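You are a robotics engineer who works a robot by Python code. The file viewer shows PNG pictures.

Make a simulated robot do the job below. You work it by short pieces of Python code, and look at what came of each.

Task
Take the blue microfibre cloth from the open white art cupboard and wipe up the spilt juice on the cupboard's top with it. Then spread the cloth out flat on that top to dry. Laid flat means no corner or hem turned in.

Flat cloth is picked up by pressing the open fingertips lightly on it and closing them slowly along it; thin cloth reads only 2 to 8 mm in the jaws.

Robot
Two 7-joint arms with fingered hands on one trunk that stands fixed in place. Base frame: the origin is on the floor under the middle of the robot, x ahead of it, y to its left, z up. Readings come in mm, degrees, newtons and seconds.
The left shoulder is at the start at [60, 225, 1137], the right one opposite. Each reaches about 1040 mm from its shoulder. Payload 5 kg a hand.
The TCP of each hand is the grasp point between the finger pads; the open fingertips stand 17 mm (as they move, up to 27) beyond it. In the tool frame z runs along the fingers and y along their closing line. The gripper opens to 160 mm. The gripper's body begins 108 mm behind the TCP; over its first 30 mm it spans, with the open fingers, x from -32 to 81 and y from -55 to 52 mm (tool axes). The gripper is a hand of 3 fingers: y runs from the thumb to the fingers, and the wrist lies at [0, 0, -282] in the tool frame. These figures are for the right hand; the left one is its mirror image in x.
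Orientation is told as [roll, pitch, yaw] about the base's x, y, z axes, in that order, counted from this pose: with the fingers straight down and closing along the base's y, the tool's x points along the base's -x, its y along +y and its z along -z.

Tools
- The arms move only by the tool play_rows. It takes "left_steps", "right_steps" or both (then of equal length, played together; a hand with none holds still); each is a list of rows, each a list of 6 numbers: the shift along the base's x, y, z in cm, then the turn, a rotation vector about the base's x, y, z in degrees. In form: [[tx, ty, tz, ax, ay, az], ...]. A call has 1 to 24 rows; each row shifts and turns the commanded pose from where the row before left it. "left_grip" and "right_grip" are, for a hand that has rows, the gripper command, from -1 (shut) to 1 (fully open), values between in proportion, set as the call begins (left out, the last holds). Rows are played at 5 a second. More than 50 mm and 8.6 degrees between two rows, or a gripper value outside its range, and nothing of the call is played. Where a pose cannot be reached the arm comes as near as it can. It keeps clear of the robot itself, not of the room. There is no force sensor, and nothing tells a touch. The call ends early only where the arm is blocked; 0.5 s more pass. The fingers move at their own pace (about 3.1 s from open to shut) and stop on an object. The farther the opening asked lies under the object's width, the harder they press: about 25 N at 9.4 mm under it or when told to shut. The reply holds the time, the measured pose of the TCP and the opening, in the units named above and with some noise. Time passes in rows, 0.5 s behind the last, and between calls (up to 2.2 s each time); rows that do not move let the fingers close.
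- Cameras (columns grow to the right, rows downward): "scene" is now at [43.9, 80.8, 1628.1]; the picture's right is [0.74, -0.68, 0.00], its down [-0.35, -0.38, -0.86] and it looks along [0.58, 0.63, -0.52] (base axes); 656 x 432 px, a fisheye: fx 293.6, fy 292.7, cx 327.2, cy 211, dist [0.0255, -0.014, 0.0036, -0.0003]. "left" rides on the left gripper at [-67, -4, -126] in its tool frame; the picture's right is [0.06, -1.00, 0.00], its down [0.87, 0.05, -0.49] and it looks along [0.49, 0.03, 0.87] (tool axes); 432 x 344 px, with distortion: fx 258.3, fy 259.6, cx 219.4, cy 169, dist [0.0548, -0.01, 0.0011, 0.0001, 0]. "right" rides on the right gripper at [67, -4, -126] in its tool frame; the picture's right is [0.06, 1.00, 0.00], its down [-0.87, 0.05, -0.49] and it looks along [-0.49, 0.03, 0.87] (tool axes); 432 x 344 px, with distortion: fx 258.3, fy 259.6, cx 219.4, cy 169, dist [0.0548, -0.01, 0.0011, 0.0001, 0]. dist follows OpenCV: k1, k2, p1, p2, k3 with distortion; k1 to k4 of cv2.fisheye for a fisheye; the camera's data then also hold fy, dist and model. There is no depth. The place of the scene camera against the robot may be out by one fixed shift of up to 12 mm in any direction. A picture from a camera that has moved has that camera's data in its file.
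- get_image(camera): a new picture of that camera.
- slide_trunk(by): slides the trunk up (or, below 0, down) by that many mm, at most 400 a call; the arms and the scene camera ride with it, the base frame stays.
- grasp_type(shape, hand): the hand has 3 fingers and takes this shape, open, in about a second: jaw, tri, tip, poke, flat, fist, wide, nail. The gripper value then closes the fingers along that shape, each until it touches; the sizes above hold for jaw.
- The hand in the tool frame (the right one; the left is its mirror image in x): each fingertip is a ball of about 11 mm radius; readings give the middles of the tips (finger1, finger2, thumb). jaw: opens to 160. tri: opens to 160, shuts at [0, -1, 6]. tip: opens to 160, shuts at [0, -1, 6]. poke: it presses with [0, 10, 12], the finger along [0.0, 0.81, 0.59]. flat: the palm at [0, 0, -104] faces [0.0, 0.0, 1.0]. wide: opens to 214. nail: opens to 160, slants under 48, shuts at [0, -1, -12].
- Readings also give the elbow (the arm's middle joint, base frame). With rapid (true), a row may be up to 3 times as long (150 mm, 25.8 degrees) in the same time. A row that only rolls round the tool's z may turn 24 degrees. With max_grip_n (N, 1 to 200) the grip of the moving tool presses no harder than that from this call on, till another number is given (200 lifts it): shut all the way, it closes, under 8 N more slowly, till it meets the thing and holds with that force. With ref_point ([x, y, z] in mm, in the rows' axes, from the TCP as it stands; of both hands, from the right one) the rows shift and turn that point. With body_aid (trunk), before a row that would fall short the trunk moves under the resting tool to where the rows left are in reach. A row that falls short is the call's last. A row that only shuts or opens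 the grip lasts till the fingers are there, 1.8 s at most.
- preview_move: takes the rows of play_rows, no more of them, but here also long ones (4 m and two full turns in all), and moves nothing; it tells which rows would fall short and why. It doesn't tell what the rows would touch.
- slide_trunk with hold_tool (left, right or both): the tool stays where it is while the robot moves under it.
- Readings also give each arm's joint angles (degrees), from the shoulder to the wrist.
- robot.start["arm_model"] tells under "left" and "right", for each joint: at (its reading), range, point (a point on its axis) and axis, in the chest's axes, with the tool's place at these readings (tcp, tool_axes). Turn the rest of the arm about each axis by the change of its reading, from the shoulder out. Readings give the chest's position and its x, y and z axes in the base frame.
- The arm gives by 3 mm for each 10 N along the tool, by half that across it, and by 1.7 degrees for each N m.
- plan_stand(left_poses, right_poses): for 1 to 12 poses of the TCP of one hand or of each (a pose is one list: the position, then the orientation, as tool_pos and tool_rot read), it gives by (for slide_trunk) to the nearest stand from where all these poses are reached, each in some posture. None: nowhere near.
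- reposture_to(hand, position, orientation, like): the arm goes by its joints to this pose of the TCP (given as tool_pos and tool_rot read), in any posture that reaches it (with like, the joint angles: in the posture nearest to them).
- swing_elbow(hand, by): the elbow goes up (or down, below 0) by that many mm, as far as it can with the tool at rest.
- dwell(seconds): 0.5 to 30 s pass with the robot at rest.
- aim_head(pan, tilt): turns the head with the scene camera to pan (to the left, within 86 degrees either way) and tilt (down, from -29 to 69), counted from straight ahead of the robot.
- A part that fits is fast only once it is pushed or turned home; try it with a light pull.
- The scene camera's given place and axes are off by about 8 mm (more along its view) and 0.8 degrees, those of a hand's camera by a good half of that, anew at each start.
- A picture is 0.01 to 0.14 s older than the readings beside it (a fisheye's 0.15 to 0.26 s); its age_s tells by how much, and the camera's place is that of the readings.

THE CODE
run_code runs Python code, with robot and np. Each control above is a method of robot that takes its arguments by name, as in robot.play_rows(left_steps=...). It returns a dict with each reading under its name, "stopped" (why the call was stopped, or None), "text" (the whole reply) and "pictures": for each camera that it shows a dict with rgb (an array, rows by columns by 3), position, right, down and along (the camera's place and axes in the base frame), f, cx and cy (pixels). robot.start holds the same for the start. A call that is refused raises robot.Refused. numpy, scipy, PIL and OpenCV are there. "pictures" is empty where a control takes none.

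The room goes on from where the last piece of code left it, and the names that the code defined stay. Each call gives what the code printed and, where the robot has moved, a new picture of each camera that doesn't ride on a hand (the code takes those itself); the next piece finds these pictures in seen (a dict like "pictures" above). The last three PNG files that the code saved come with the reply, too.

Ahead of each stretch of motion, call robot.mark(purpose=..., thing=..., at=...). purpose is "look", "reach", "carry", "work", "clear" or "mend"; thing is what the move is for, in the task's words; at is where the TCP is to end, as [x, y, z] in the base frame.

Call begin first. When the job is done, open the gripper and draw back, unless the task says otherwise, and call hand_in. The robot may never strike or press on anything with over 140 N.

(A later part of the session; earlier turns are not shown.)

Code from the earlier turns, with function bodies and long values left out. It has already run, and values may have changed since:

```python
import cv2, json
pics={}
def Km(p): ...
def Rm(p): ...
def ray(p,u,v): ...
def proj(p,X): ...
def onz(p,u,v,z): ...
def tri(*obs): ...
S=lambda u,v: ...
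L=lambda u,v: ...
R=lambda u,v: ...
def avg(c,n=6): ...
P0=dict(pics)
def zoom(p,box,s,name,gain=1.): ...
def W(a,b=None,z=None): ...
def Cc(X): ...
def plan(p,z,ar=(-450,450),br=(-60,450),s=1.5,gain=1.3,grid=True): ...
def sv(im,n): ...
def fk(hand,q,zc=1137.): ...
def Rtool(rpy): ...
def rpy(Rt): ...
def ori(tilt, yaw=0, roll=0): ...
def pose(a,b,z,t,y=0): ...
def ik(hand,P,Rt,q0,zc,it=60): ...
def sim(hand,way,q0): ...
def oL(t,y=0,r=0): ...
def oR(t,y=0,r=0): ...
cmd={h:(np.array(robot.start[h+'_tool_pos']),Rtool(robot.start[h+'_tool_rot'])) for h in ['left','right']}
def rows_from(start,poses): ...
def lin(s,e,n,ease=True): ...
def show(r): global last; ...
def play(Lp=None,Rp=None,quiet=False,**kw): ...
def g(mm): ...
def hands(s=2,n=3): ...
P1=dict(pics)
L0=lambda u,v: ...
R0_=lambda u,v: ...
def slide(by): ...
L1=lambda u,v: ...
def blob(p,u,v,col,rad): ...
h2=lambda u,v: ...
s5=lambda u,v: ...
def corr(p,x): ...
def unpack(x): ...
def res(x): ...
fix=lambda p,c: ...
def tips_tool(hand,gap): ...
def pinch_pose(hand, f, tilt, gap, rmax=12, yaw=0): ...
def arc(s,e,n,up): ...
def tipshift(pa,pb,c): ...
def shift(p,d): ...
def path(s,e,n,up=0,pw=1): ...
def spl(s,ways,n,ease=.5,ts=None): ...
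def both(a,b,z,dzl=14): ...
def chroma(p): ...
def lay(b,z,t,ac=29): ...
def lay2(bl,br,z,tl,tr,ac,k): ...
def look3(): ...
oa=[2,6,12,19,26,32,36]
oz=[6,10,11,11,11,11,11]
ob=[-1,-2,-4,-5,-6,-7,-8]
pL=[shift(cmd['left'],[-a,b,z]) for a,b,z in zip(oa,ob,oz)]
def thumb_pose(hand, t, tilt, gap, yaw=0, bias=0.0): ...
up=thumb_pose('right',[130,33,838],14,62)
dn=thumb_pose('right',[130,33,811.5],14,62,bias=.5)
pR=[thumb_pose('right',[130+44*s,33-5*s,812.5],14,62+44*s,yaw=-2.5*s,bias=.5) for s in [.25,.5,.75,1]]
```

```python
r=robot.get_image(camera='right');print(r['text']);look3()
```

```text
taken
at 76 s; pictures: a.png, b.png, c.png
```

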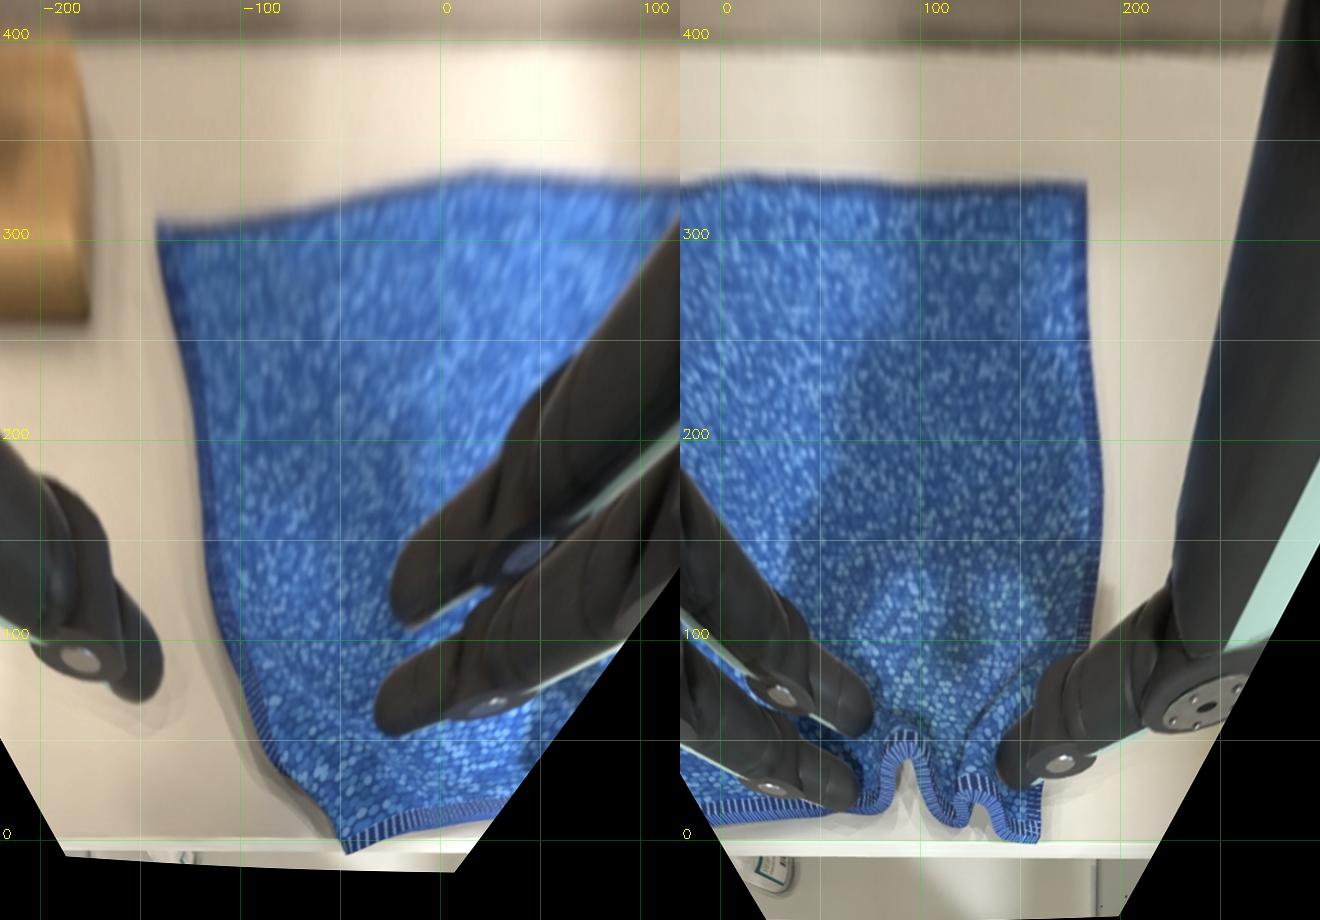

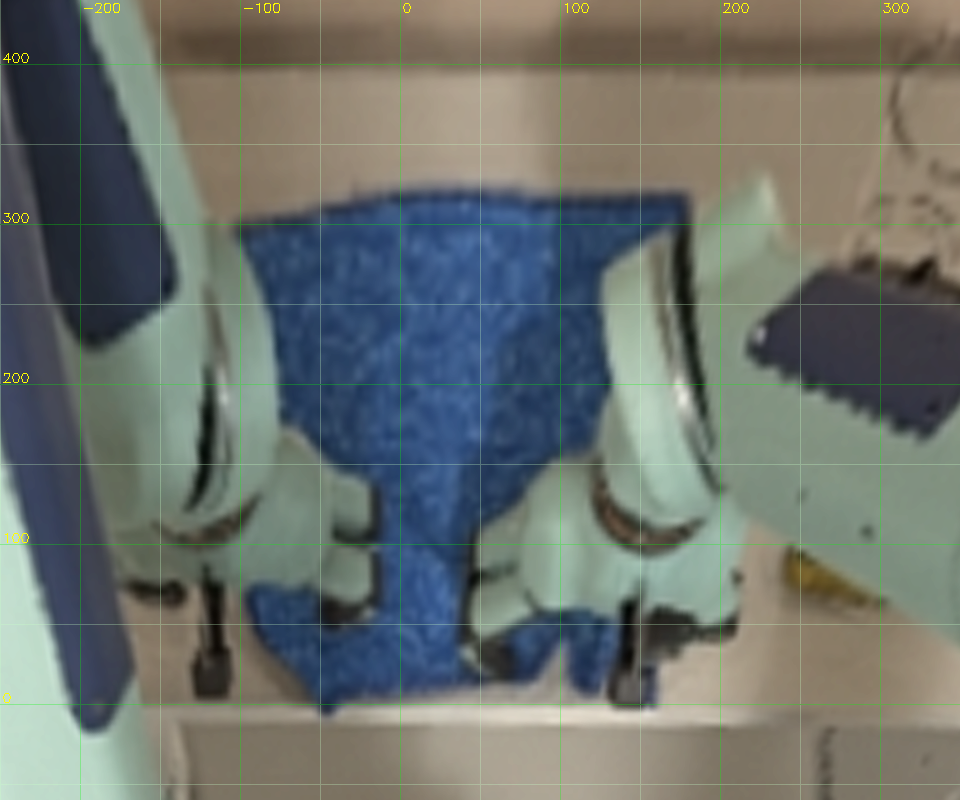

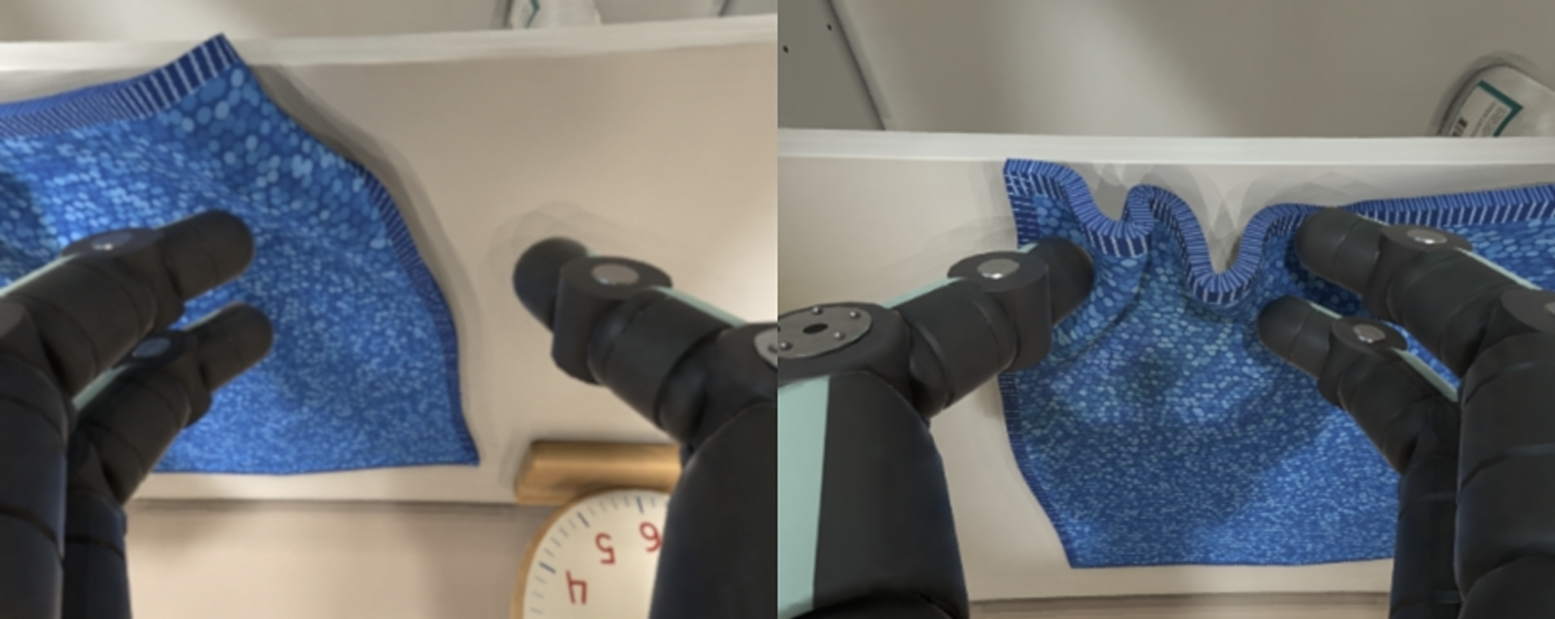

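```python
oa=np.cumsum([9,7,6,6,5,5,2,0,0]);oz=[0,0,0,0,0,0,7,22,34]
pR=[shift(cmd['right'],[a,a*.05,z]) for a,z in zip(oa,oz)]
robot.mark(purpose='mend',thing='blue microfibre cloth',at=[float(v) for v in pR[-1][0]])
r=play(None,pR,right_grip=g(140));look3()
```

```text
t 78.6 stopped None chest [0.6, 0.1, 1116.8]
left [-90.6  43.3 850.6] err [-0.6 -0.7  1.6] rerr [-0.4 -0.1 -0. ] gap 74.5 elb [-148.4 -155.6 1450.4] q [20.3, 15.3, -24.8, 142.9, 26.0, -15.7, -108.6]
   tips [[-15.6, 48.3, 7.0], [15.1, 47.5, 5.3], [-0.6, -48.8, 4.8]] -> [[-41.8, 31.3, 840.9], [-43.2, 59.2, 853.8], [-139.1, 44.5, 843.3]]
right [148.3  32.  854.2] err [-0.9  0.4 -0. ] rerr [ 0.  -0.1  0. ] gap 138.8 elb [ 249.3 -336.4 1293. ] q [-42.8, 72.0, 9.9, 70.3, -46.2, 50.3, -76.1]
   tips [[14.5, 80.0, 6.1], [-14.0, 80.3, 6.5], [0.2, -81.1, 5.7]] -> [[67.5, 22.8, 847.8], [68.7, 50.6, 854.3], [229.1, 29.7, 845.6]]
at 79 s; pictures: scene, a.png, b.png, c.png
```

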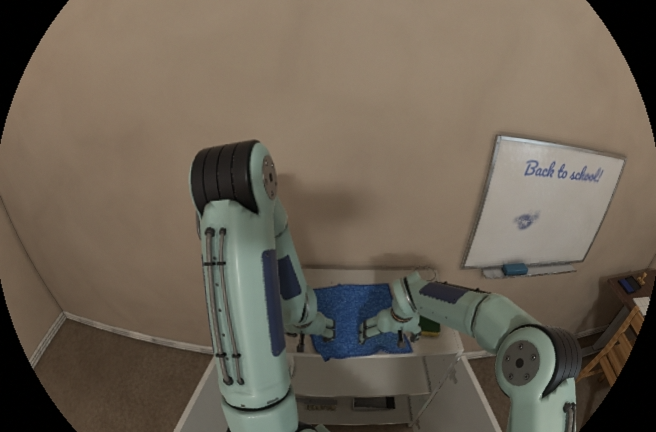

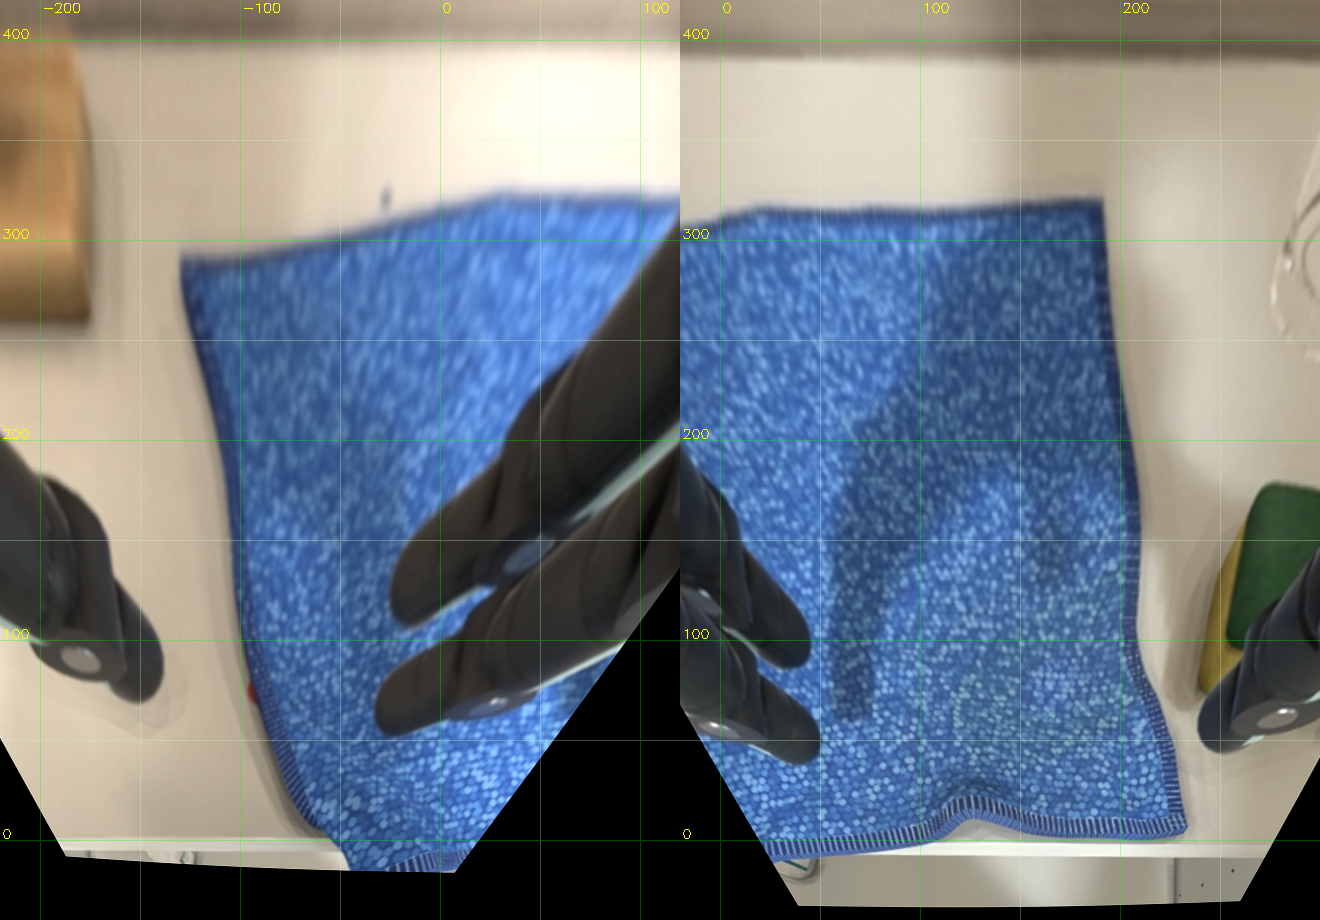

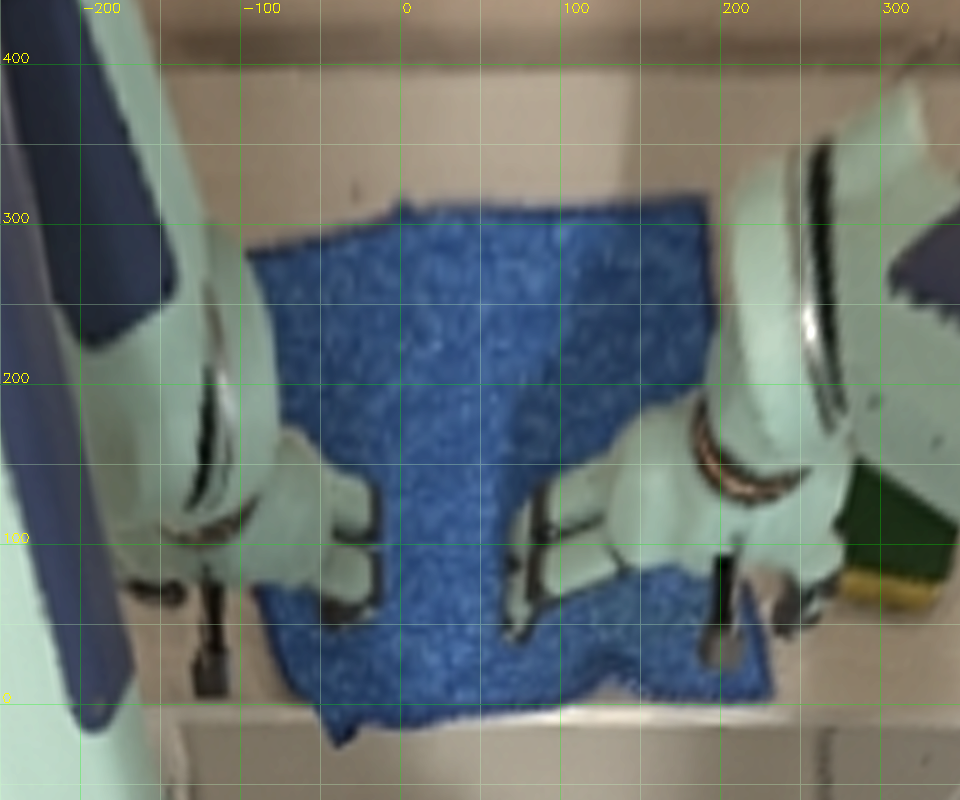

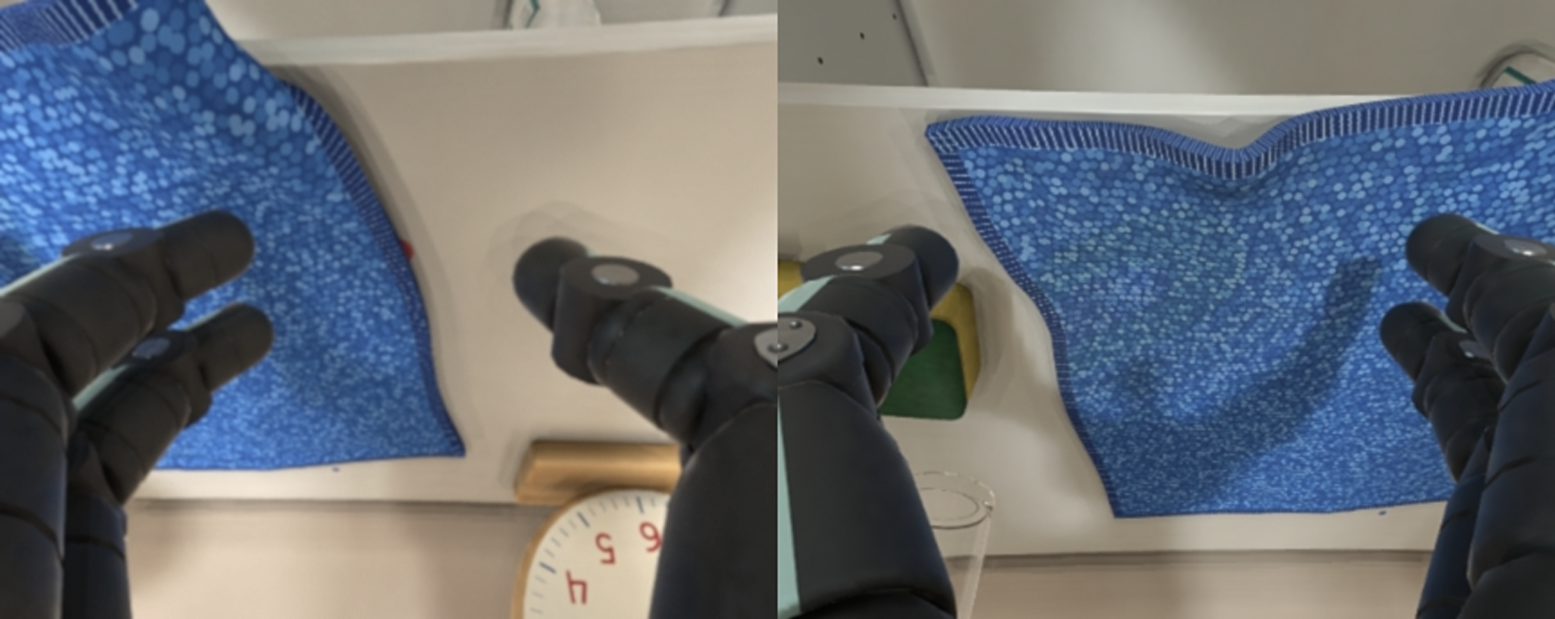

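```python
pL=spl(cmd['left'],[(W(-45,150,885),oL(12,3,-1)),(W(33,268,848),oL(2,6,0)),(W(35,272,818.3),oL(1,6,0))],17,.6,[0,.4,.8,1])
fin=(W(40,328,818.3),oL(1,2.5,0))
print([Cc(p[0]).round().tolist() for p in pL])
pv=robot.preview_move(left_steps=rows_from(cmd['left'],pL+[fin]))['text'];print(pv)
if pv.startswith('every row'):
    robot.mark(purpose='reach',thing='blue microfibre cloth',at=[float(v) for v in pL[-1][0]])
    r=play(pL,None,left_grip=1);look3()
```

```text
[[-88.0, 51.0, 853.0], [-85.0, 60.0, 858.0], [-81.0, 71.0, 864.0], [-76.0, 85.0, 871.0], [-69.0, 102.0, 877.0], [-60.0, 121.0, 882.0], [-48.0, 144.0, 885.0], [-33.0, 171.0, 884.0], [-15.0, 199.0, 879.0], [3.0, 225.0, 872.0], [18.0, 247.0, 863.0], [29.0, 262.0, 853.0], [35.0, 271.0, 844.0], [37.0, 274.0, 836.0], [37.0, 274.0, 828.0], [36.0, 273.0, 823.0], [35.0, 272.0, 818.0]]
every row is in reach
left fingertips at the last pose, as now bent (base frame): [[687.0, 578.0, 812.0], [708.0, 601.0, 813.0], [626.0, 655.0, 814.0]]
t 82.4 stopped None chest [0.6, 0.1, 1117.0]
left [ 33.7 271.  820.6] err [-1.3 -1.   2.3] rerr [-0.1 -0.  -0.1] gap 159.6 elb [  61.8  -43.7 1270.6] q [3.8, 59.9, -57.3, 71.1, 19.7, 65.4, -111.4]
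   tips [[-15.5, 90.6, 5.8], [14.7, 91.5, 6.0], [0.9, -91.9, 5.0]] -> [[125.4, 265.0, 814.6], [123.2, 295.1, 814.8], [-57.8, 262.5, 815.6]]
right [148.4  32.  853.9] err [-0.9  0.5 -0.3] rerr [-0.1 -0.1 -0.1] gap 139.2 elb [ 249.3 -336.4 1293. ] q [-42.8, 72.0, 9.9, 70.2, -46.2, 50.3, -76.1]
   tips [[14.5, 80.0, 6.1], [-14.8, 79.4, 6.2], [0.2, -81.1, 5.7]] -> [[67.6, 23.0, 847.5], [69.7, 51.4, 854.4], [229.2, 29.6, 845.3]]
at 82 s; pictures: scene, a.png, b.png, c.png
```

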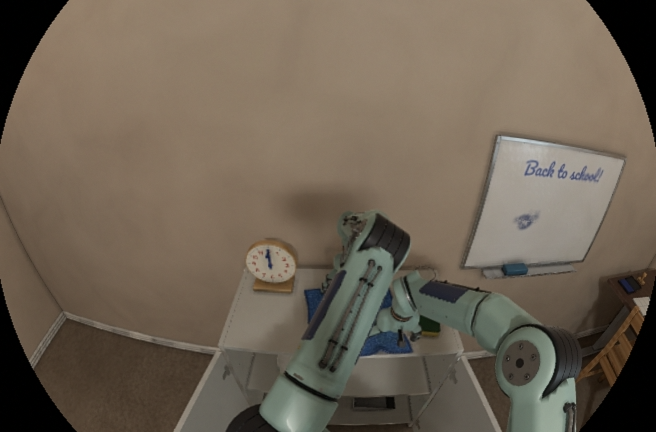

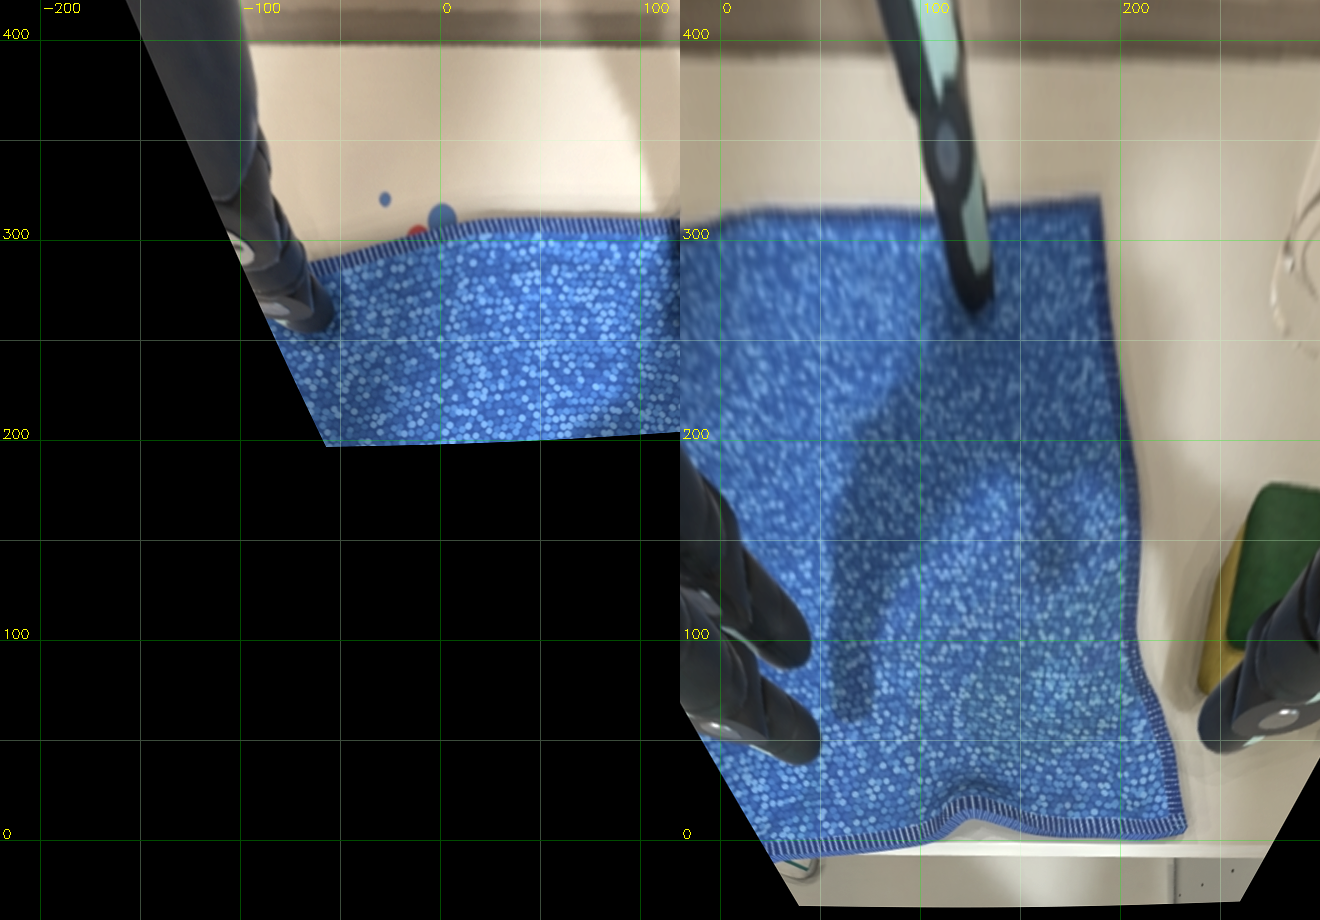

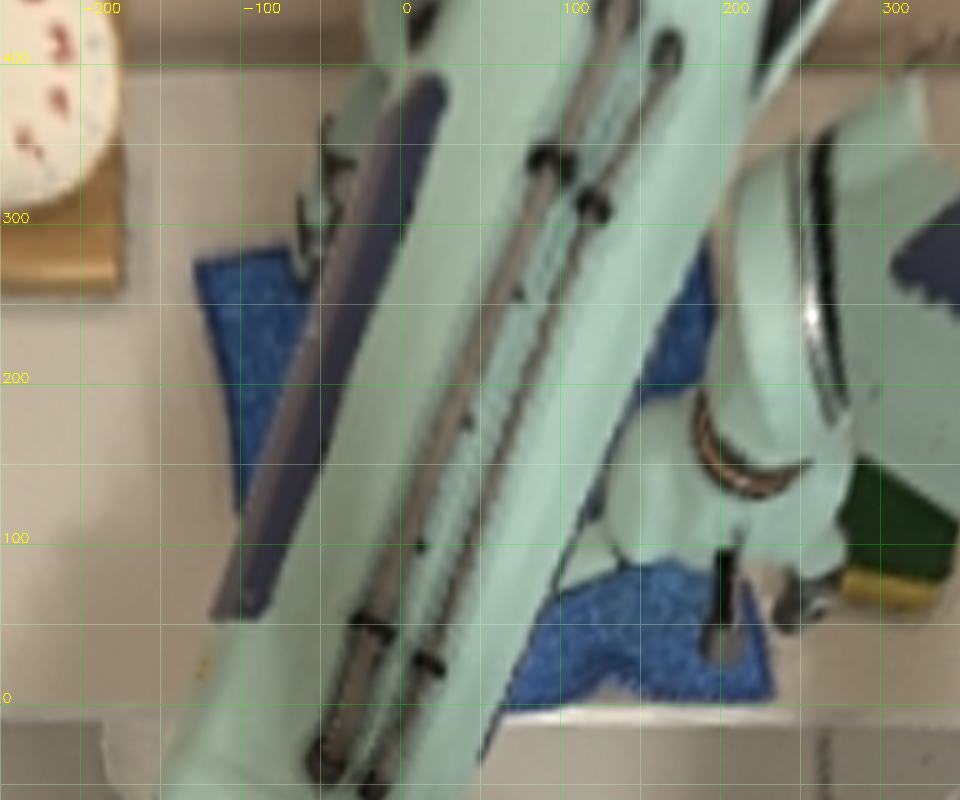

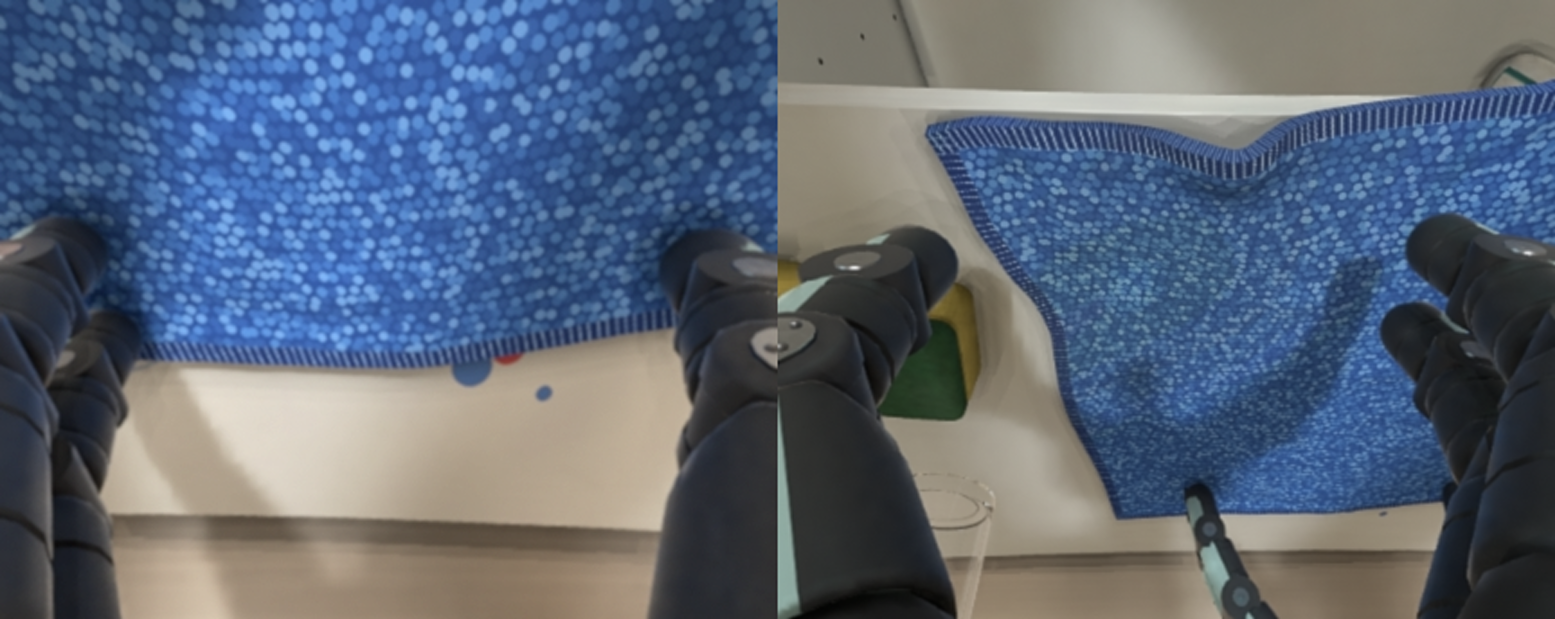

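```python
s0=(W(35.5,275,817.6),oL(1,5.8,-.4));fin=(W(40,332,817.6),oL(1,2.3,-.4))
pL=[s0]+lin(s0,fin,9)
robot.mark(purpose='work',thing='blue microfibre cloth',at=[float(v) for v in fin[0]])
r=play(pL,None);look3()
```

```text
t 84.8 stopped None chest [0.3, -0.1, 1116.9]
left [ 38.7 331.6 818.3] err [-1.3 -0.4  0.7] rerr [-0.1  0.1 -0. ] gap 158.8 elb [  32.8  -12.8 1210.9] q [13.4, 66.1, -54.9, 49.0, 13.9, 78.1, -113.1]
   tips [[-15.5, 90.6, 5.8], [14.6, 89.5, 6.0], [0.9, -91.9, 5.0]] -> [[129.9, 319.9, 812.7], [127.6, 349.9, 813.0], [-53.1, 328.9, 812.8]]
right [148.4  31.5 854.2] err [-0.8  0.  -0. ] rerr [ 0.  -0.1 -0.1] gap 139.2 elb [ 249.3 -336.4 1293. ] q [-42.7, 72.0, 9.9, 70.3, -46.2, 50.3, -76.0]
   tips [[14.5, 80.0, 6.1], [-14.8, 79.4, 6.2], [0.2, -81.1, 5.7]] -> [[67.7, 22.6, 847.8], [69.8, 50.9, 854.7], [229.3, 29.1, 845.6]]
at 85 s; pictures: scene, a.png, b.png, c.png
```

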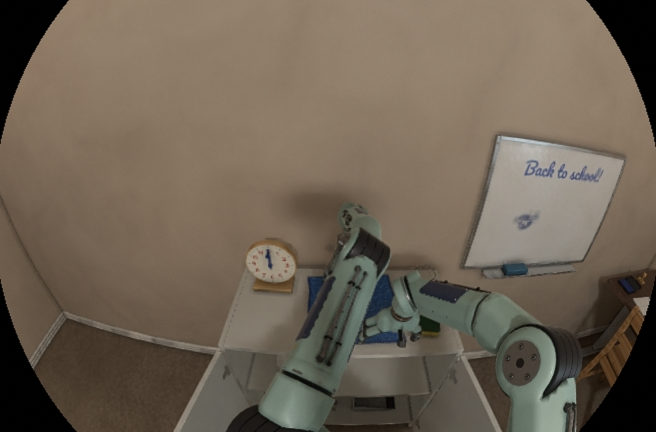

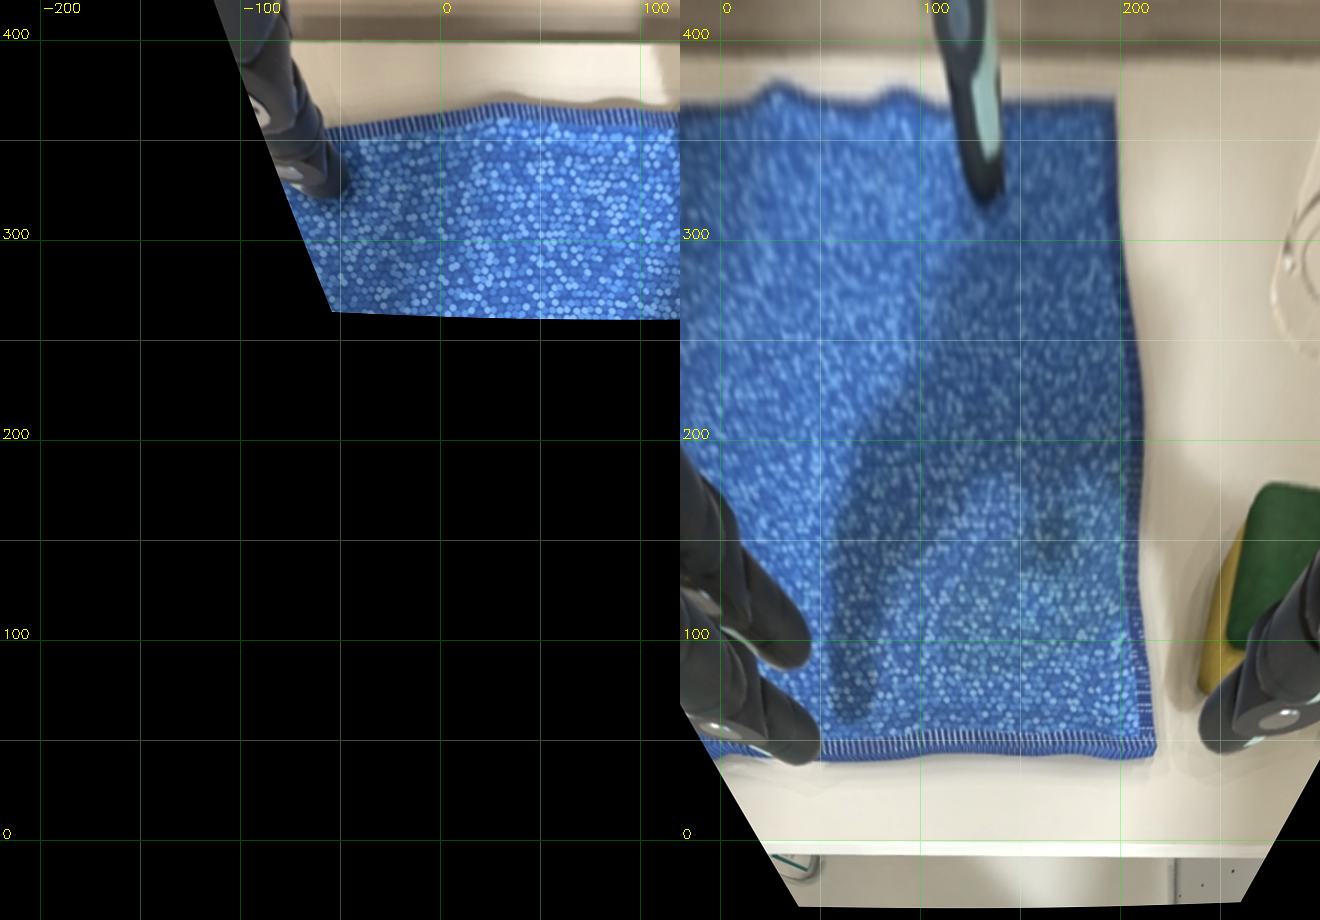

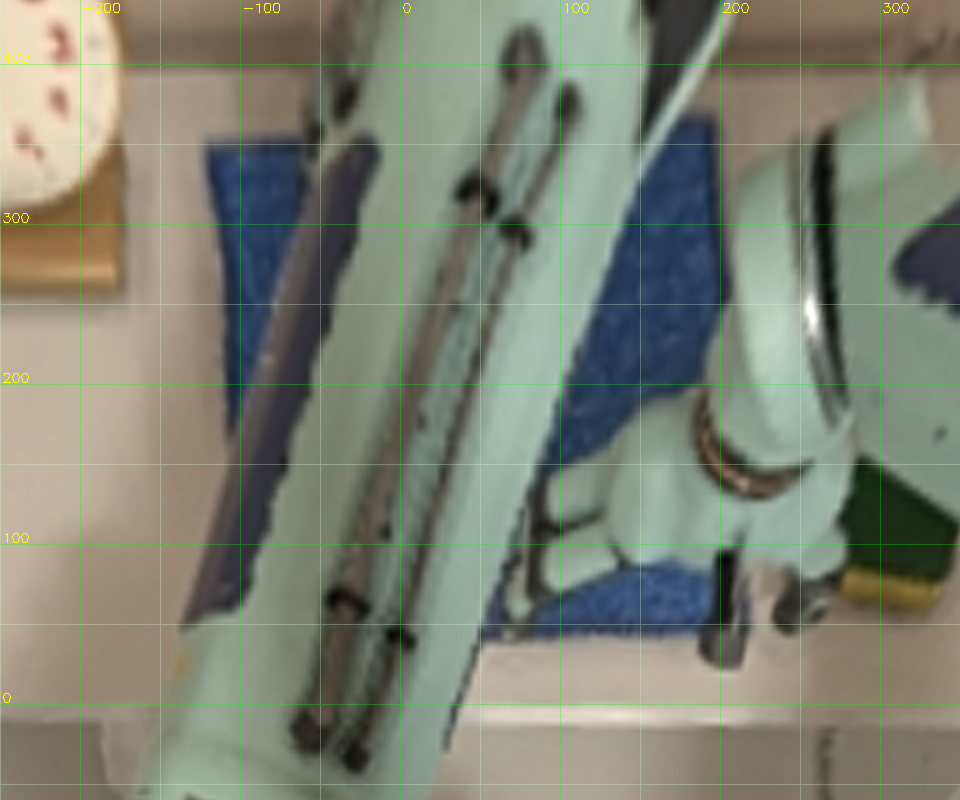

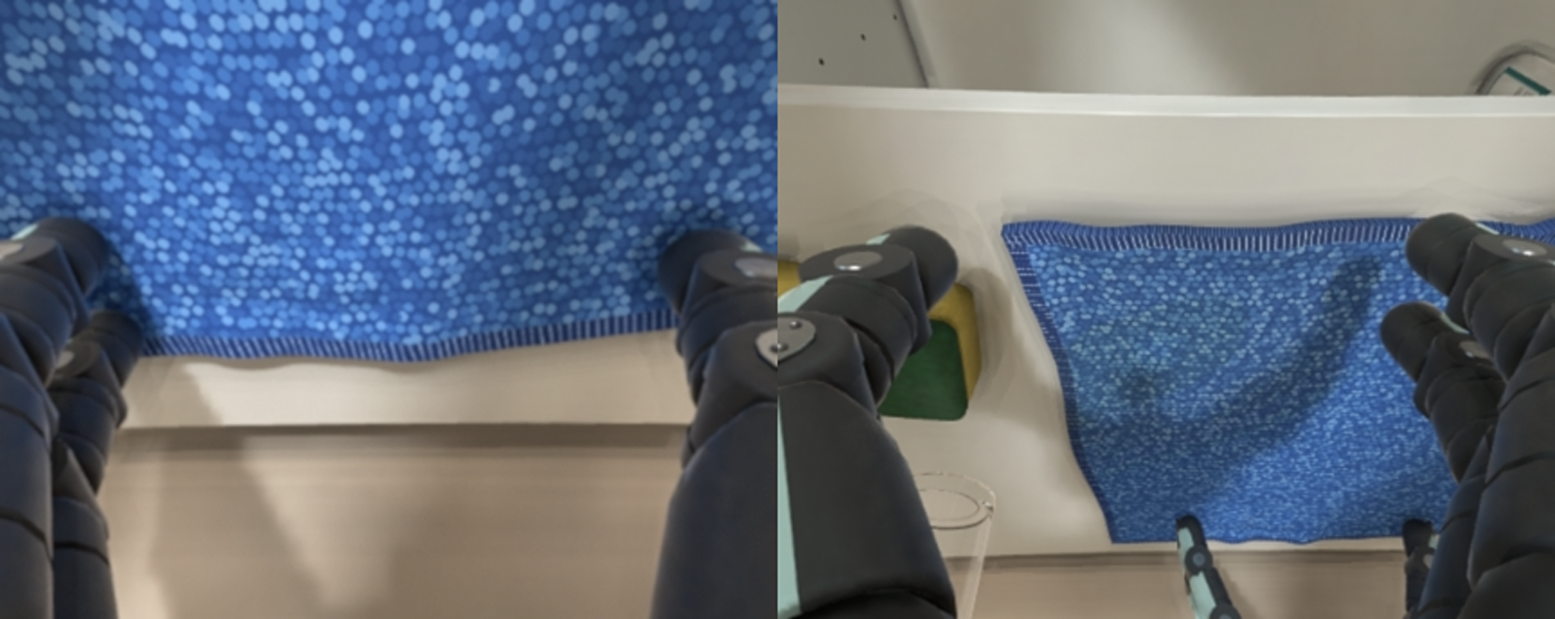

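```python
pL=spl(cmd['left'],[(W(38,328,850),oL(1,2.3,0)),(W(0,220,915),oL(3,1,0)),(W(-70,30,940),oL(6,0,0))],17,.6,[0,.2,.55,1])
pR=lin(cmd['right'],(W(240,-50,965),oR(12,5,2)),17)
print([Cc(p[0]).round().tolist() for p in pL])
pv=robot.preview_move(left_steps=rows_from(cmd['left'],pL),right_steps=rows_from(cmd['right'],pR))['text'];print(pv)
if pv.startswith('every row'):
    robot.mark(purpose='clear',thing='blue microfibre cloth',at=[float(v) for v in pL[-1][0]])
    r=play(pL,pR,right_grip=1);look3()
```

```text
[[40.0, 333.0, 822.0], [40.0, 334.0, 828.0], [40.0, 334.0, 836.0], [39.0, 331.0, 845.0], [36.0, 322.0, 857.0], [30.0, 307.0, 871.0], [23.0, 284.0, 886.0], [13.0, 256.0, 901.0], [2.0, 224.0, 914.0], [-10.0, 192.0, 923.0], [-21.0, 161.0, 930.0], [-32.0, 131.0, 934.0], [-42.0, 104.0, 937.0], [-52.0, 79.0, 938.0], [-59.0, 59.0, 939.0], [-65.0, 42.0, 940.0], [-70.0, 30.0, 940.0]]
every row is in reach
left fingertips at the last pose, as now bent (base frame): [[429.0, 413.0, 933.0], [449.0, 435.0, 936.0], [309.0, 552.0, 935.0]]
right fingertips at the last pose, as now bent (base frame): [[468.0, 254.0, 958.0], [487.0, 277.0, 965.0], [602.0, 162.0, 958.0]]
t 88.7 stopped None chest [0.8, 0.2, 1117.0]
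left [-69.4  29.4 939.1] err [ 0.6 -0.6 -0.9] rerr [-0.  -0.2 -0. ] gap 159.8 elb [ -31.6 -232.8 1485.3] q [-40.1, 25.2, -87.8, 129.8, 13.3, 34.7, -114.7]
   tips [[-15.5, 90.6, 5.8], [14.6, 89.5, 6.0], [0.9, -91.9, 5.0]] -> [[21.2, 14.5, 932.0], [20.1, 44.5, 935.0], [-161.3, 30.8, 933.9]]
right [238.1 -50.2 964.9] err [-1.9 -0.2 -0.1] rerr [-0.1  0.1  0.2] gap 160.1 elb [ 329.2 -423.5 1386.1] q [-33.0, 52.5, 14.4, 86.3, -45.7, 56.5, -92.4]
   tips [[15.1, 91.2, 6.1], [-15.0, 91.2, 6.0], [-0.3, -92.0, 5.0]] -> [[148.2, -71.9, 959.2], [145.8, -42.6, 965.6], [329.4, -40.7, 956.6]]
at 89 s; pictures: scene, a.png, b.png, c.png
```

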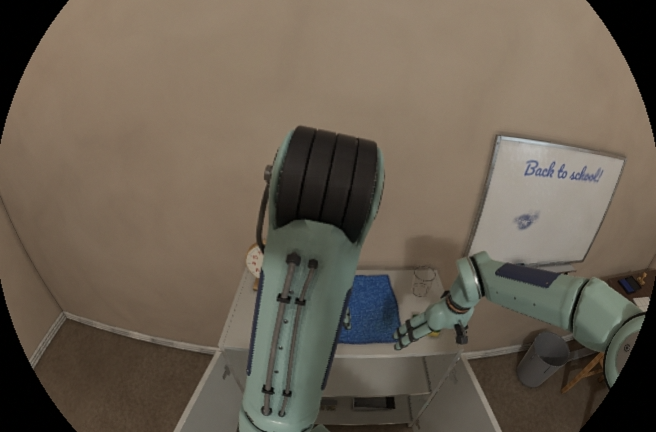

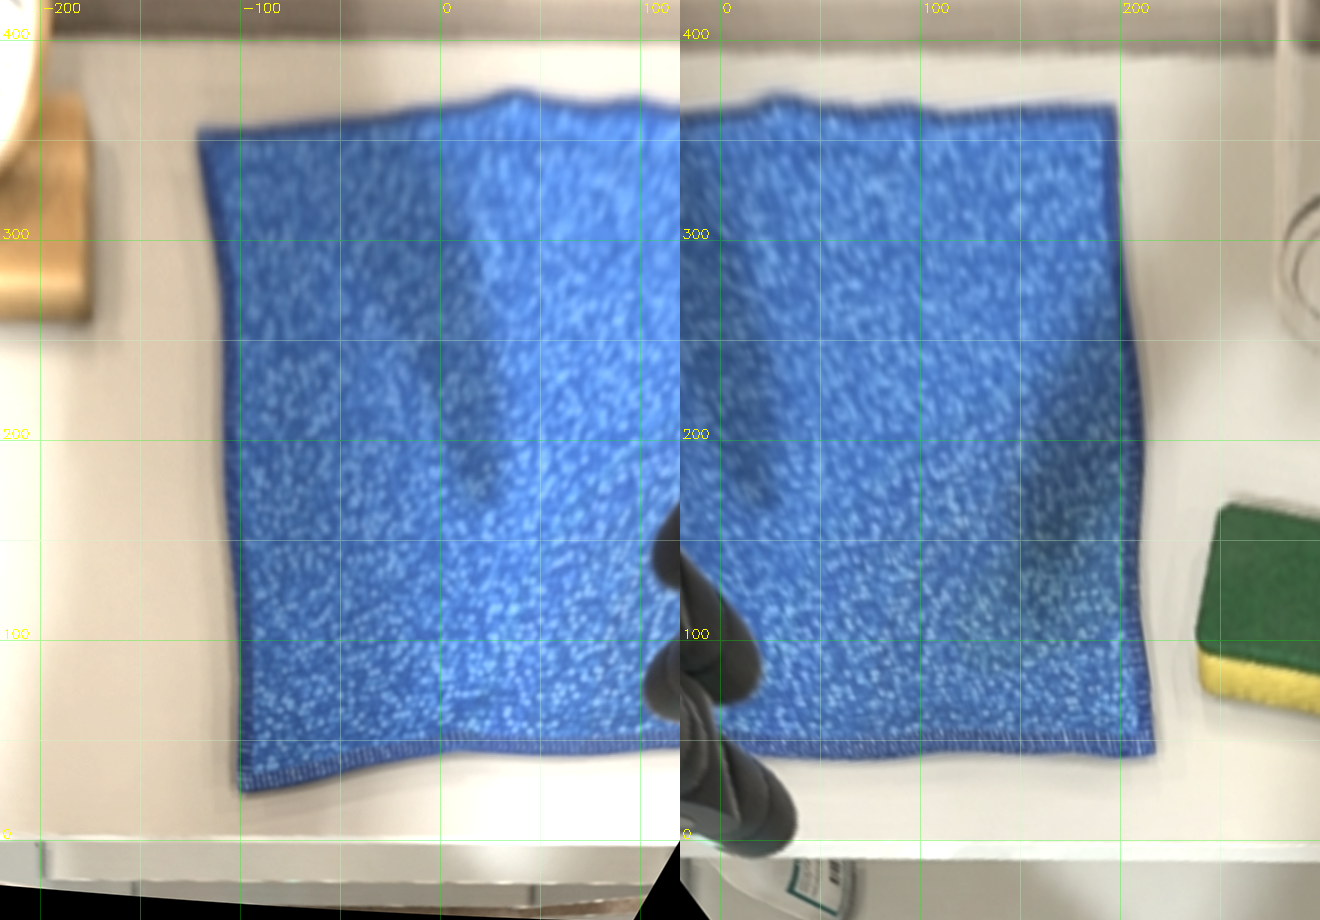

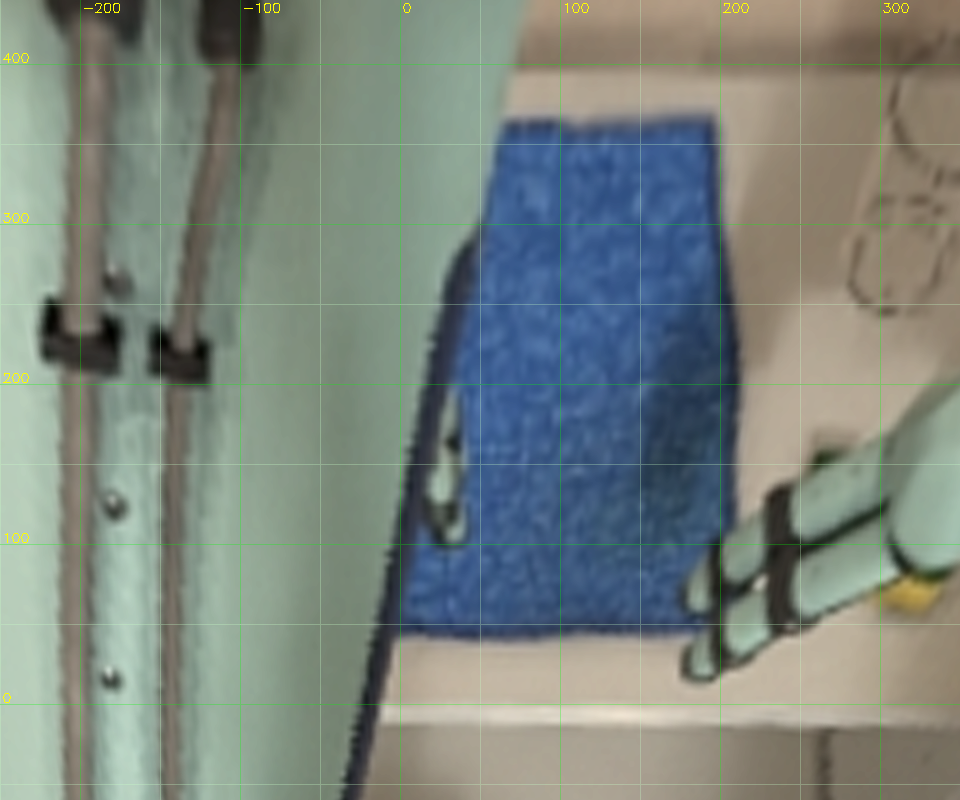

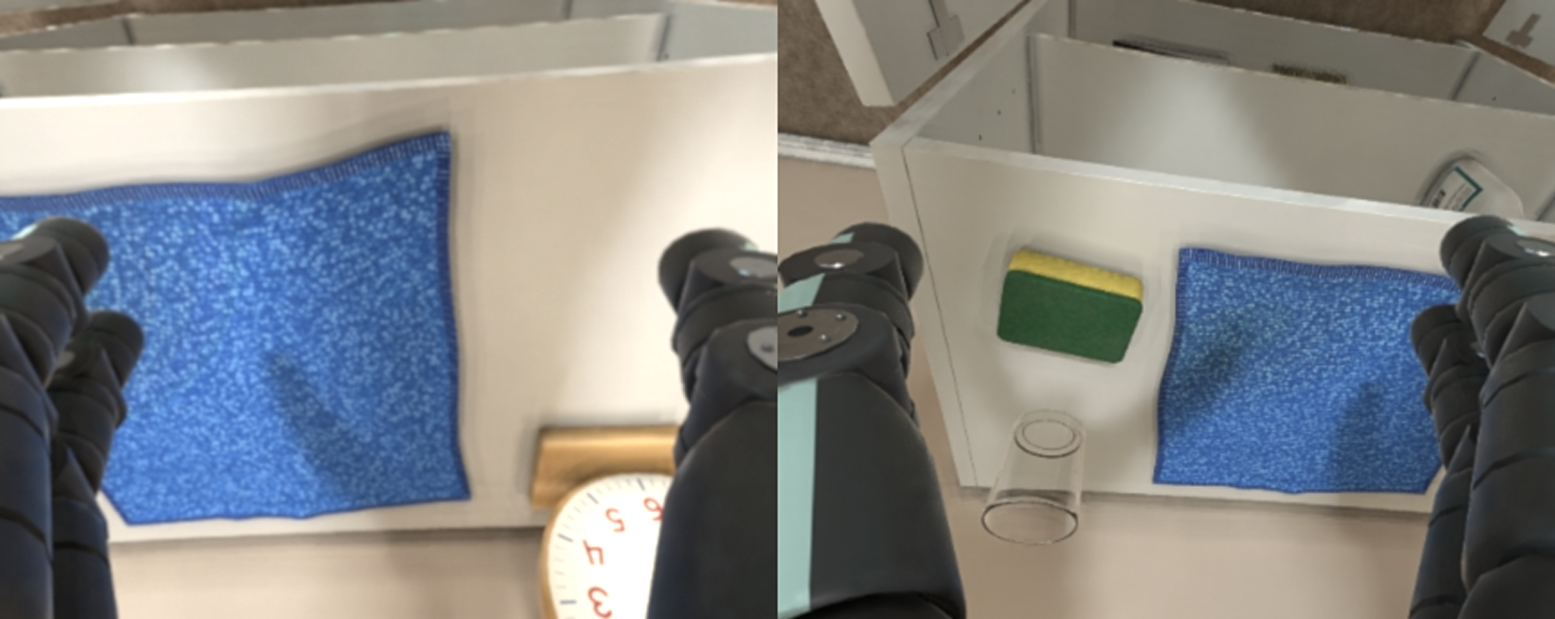

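```python
for c in ['left','right','scene']: pics[c]=avg(c,10)
pl,pr=fix(pics['left'],'left'),fix(pics['right'],'right')
zs=np.arange(790,835,1.);sc=[]
def hp(im):
    a=im.astype(np.float32).sum(2);return cv2.GaussianBlur(a,(0,0),1.2)-cv2.GaussianBlur(a,(0,0),6)
kw=dict(ar=(-130,230),br=(10,390),s=1,gain=1,grid=False)
for z in zs:
    A=hp(plan(pl,z,**kw));B=hp(plan(pr,z,**kw));best=None
    for dy in [-3,-2,-1,0,1,2,3]:
        Bs=np.roll(B,dy,0);f=lambda m:cv2.blur(m,(21,21))
        n=f(A*Bs)/np.sqrt(f(A*A)*f(Bs*Bs)+1e-3);best=n if best is None else np.maximum(best,n)
    sc.append(best)
sc=np.array(sc);Zm=zs[sc.argmax(0)];q=sc.max(0)
for b in range(345,50,-28): print(b,' '.join(('%4d'%Zm[390-b,a+130] if q[390-b,a+130]>.5 else '   .') for a in range(-90,200,22)))
zoom(pics['left'],(120,55,270,135),8,'a.png',.9)
sv(np.hstack([plan(fix(P0['left'],'left'),800,ar=(-400,-100),br=(200,420),s=2,gain=1.3),plan(pl,800,ar=(-400,-100),br=(200,420),s=2,gain=.9)]),'b.png')
sv(np.hstack([plan(fix(P1['right'],'right'),800,ar=(150,420),br=(0,420),s=2,gain=1.),plan(pr,800,ar=(150,420),br=(0,420),s=2,gain=1.)]),'c.png')
```

```text
345  818  804  805  805  807  805  806  818  806  806  805  809  809  806
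317  803  803  803  804  804  804  804  826  805  805  805  805  804  806
289  804  804  804  803  804  804  804  804  805  805  804  804  805  807
261  805  804  803  803  804  804  804  804  804  805  804  805  796  801
233    .  804  804  803  805  804  804  804  804  804  804    .    .  790
205    .    .  803  804  805  804  804  804  804  804  804    .    .    .
177  811    .    .  803  804  804  804  804  804  804    .    .    .    .
149  831    .    .    .  804  803  804  804  804    .    .    .    .    .
121    .    .    .  816    .  804  804  804  804  804  812    .    .    .
93    .    .    .    .    .  797  804  804  804  804    .  833    .    .
65    .    .    .    .    .    .  804  804  804    .  790    .    .    .
at 89 s; pictures: a.png, b.png, c.png
```

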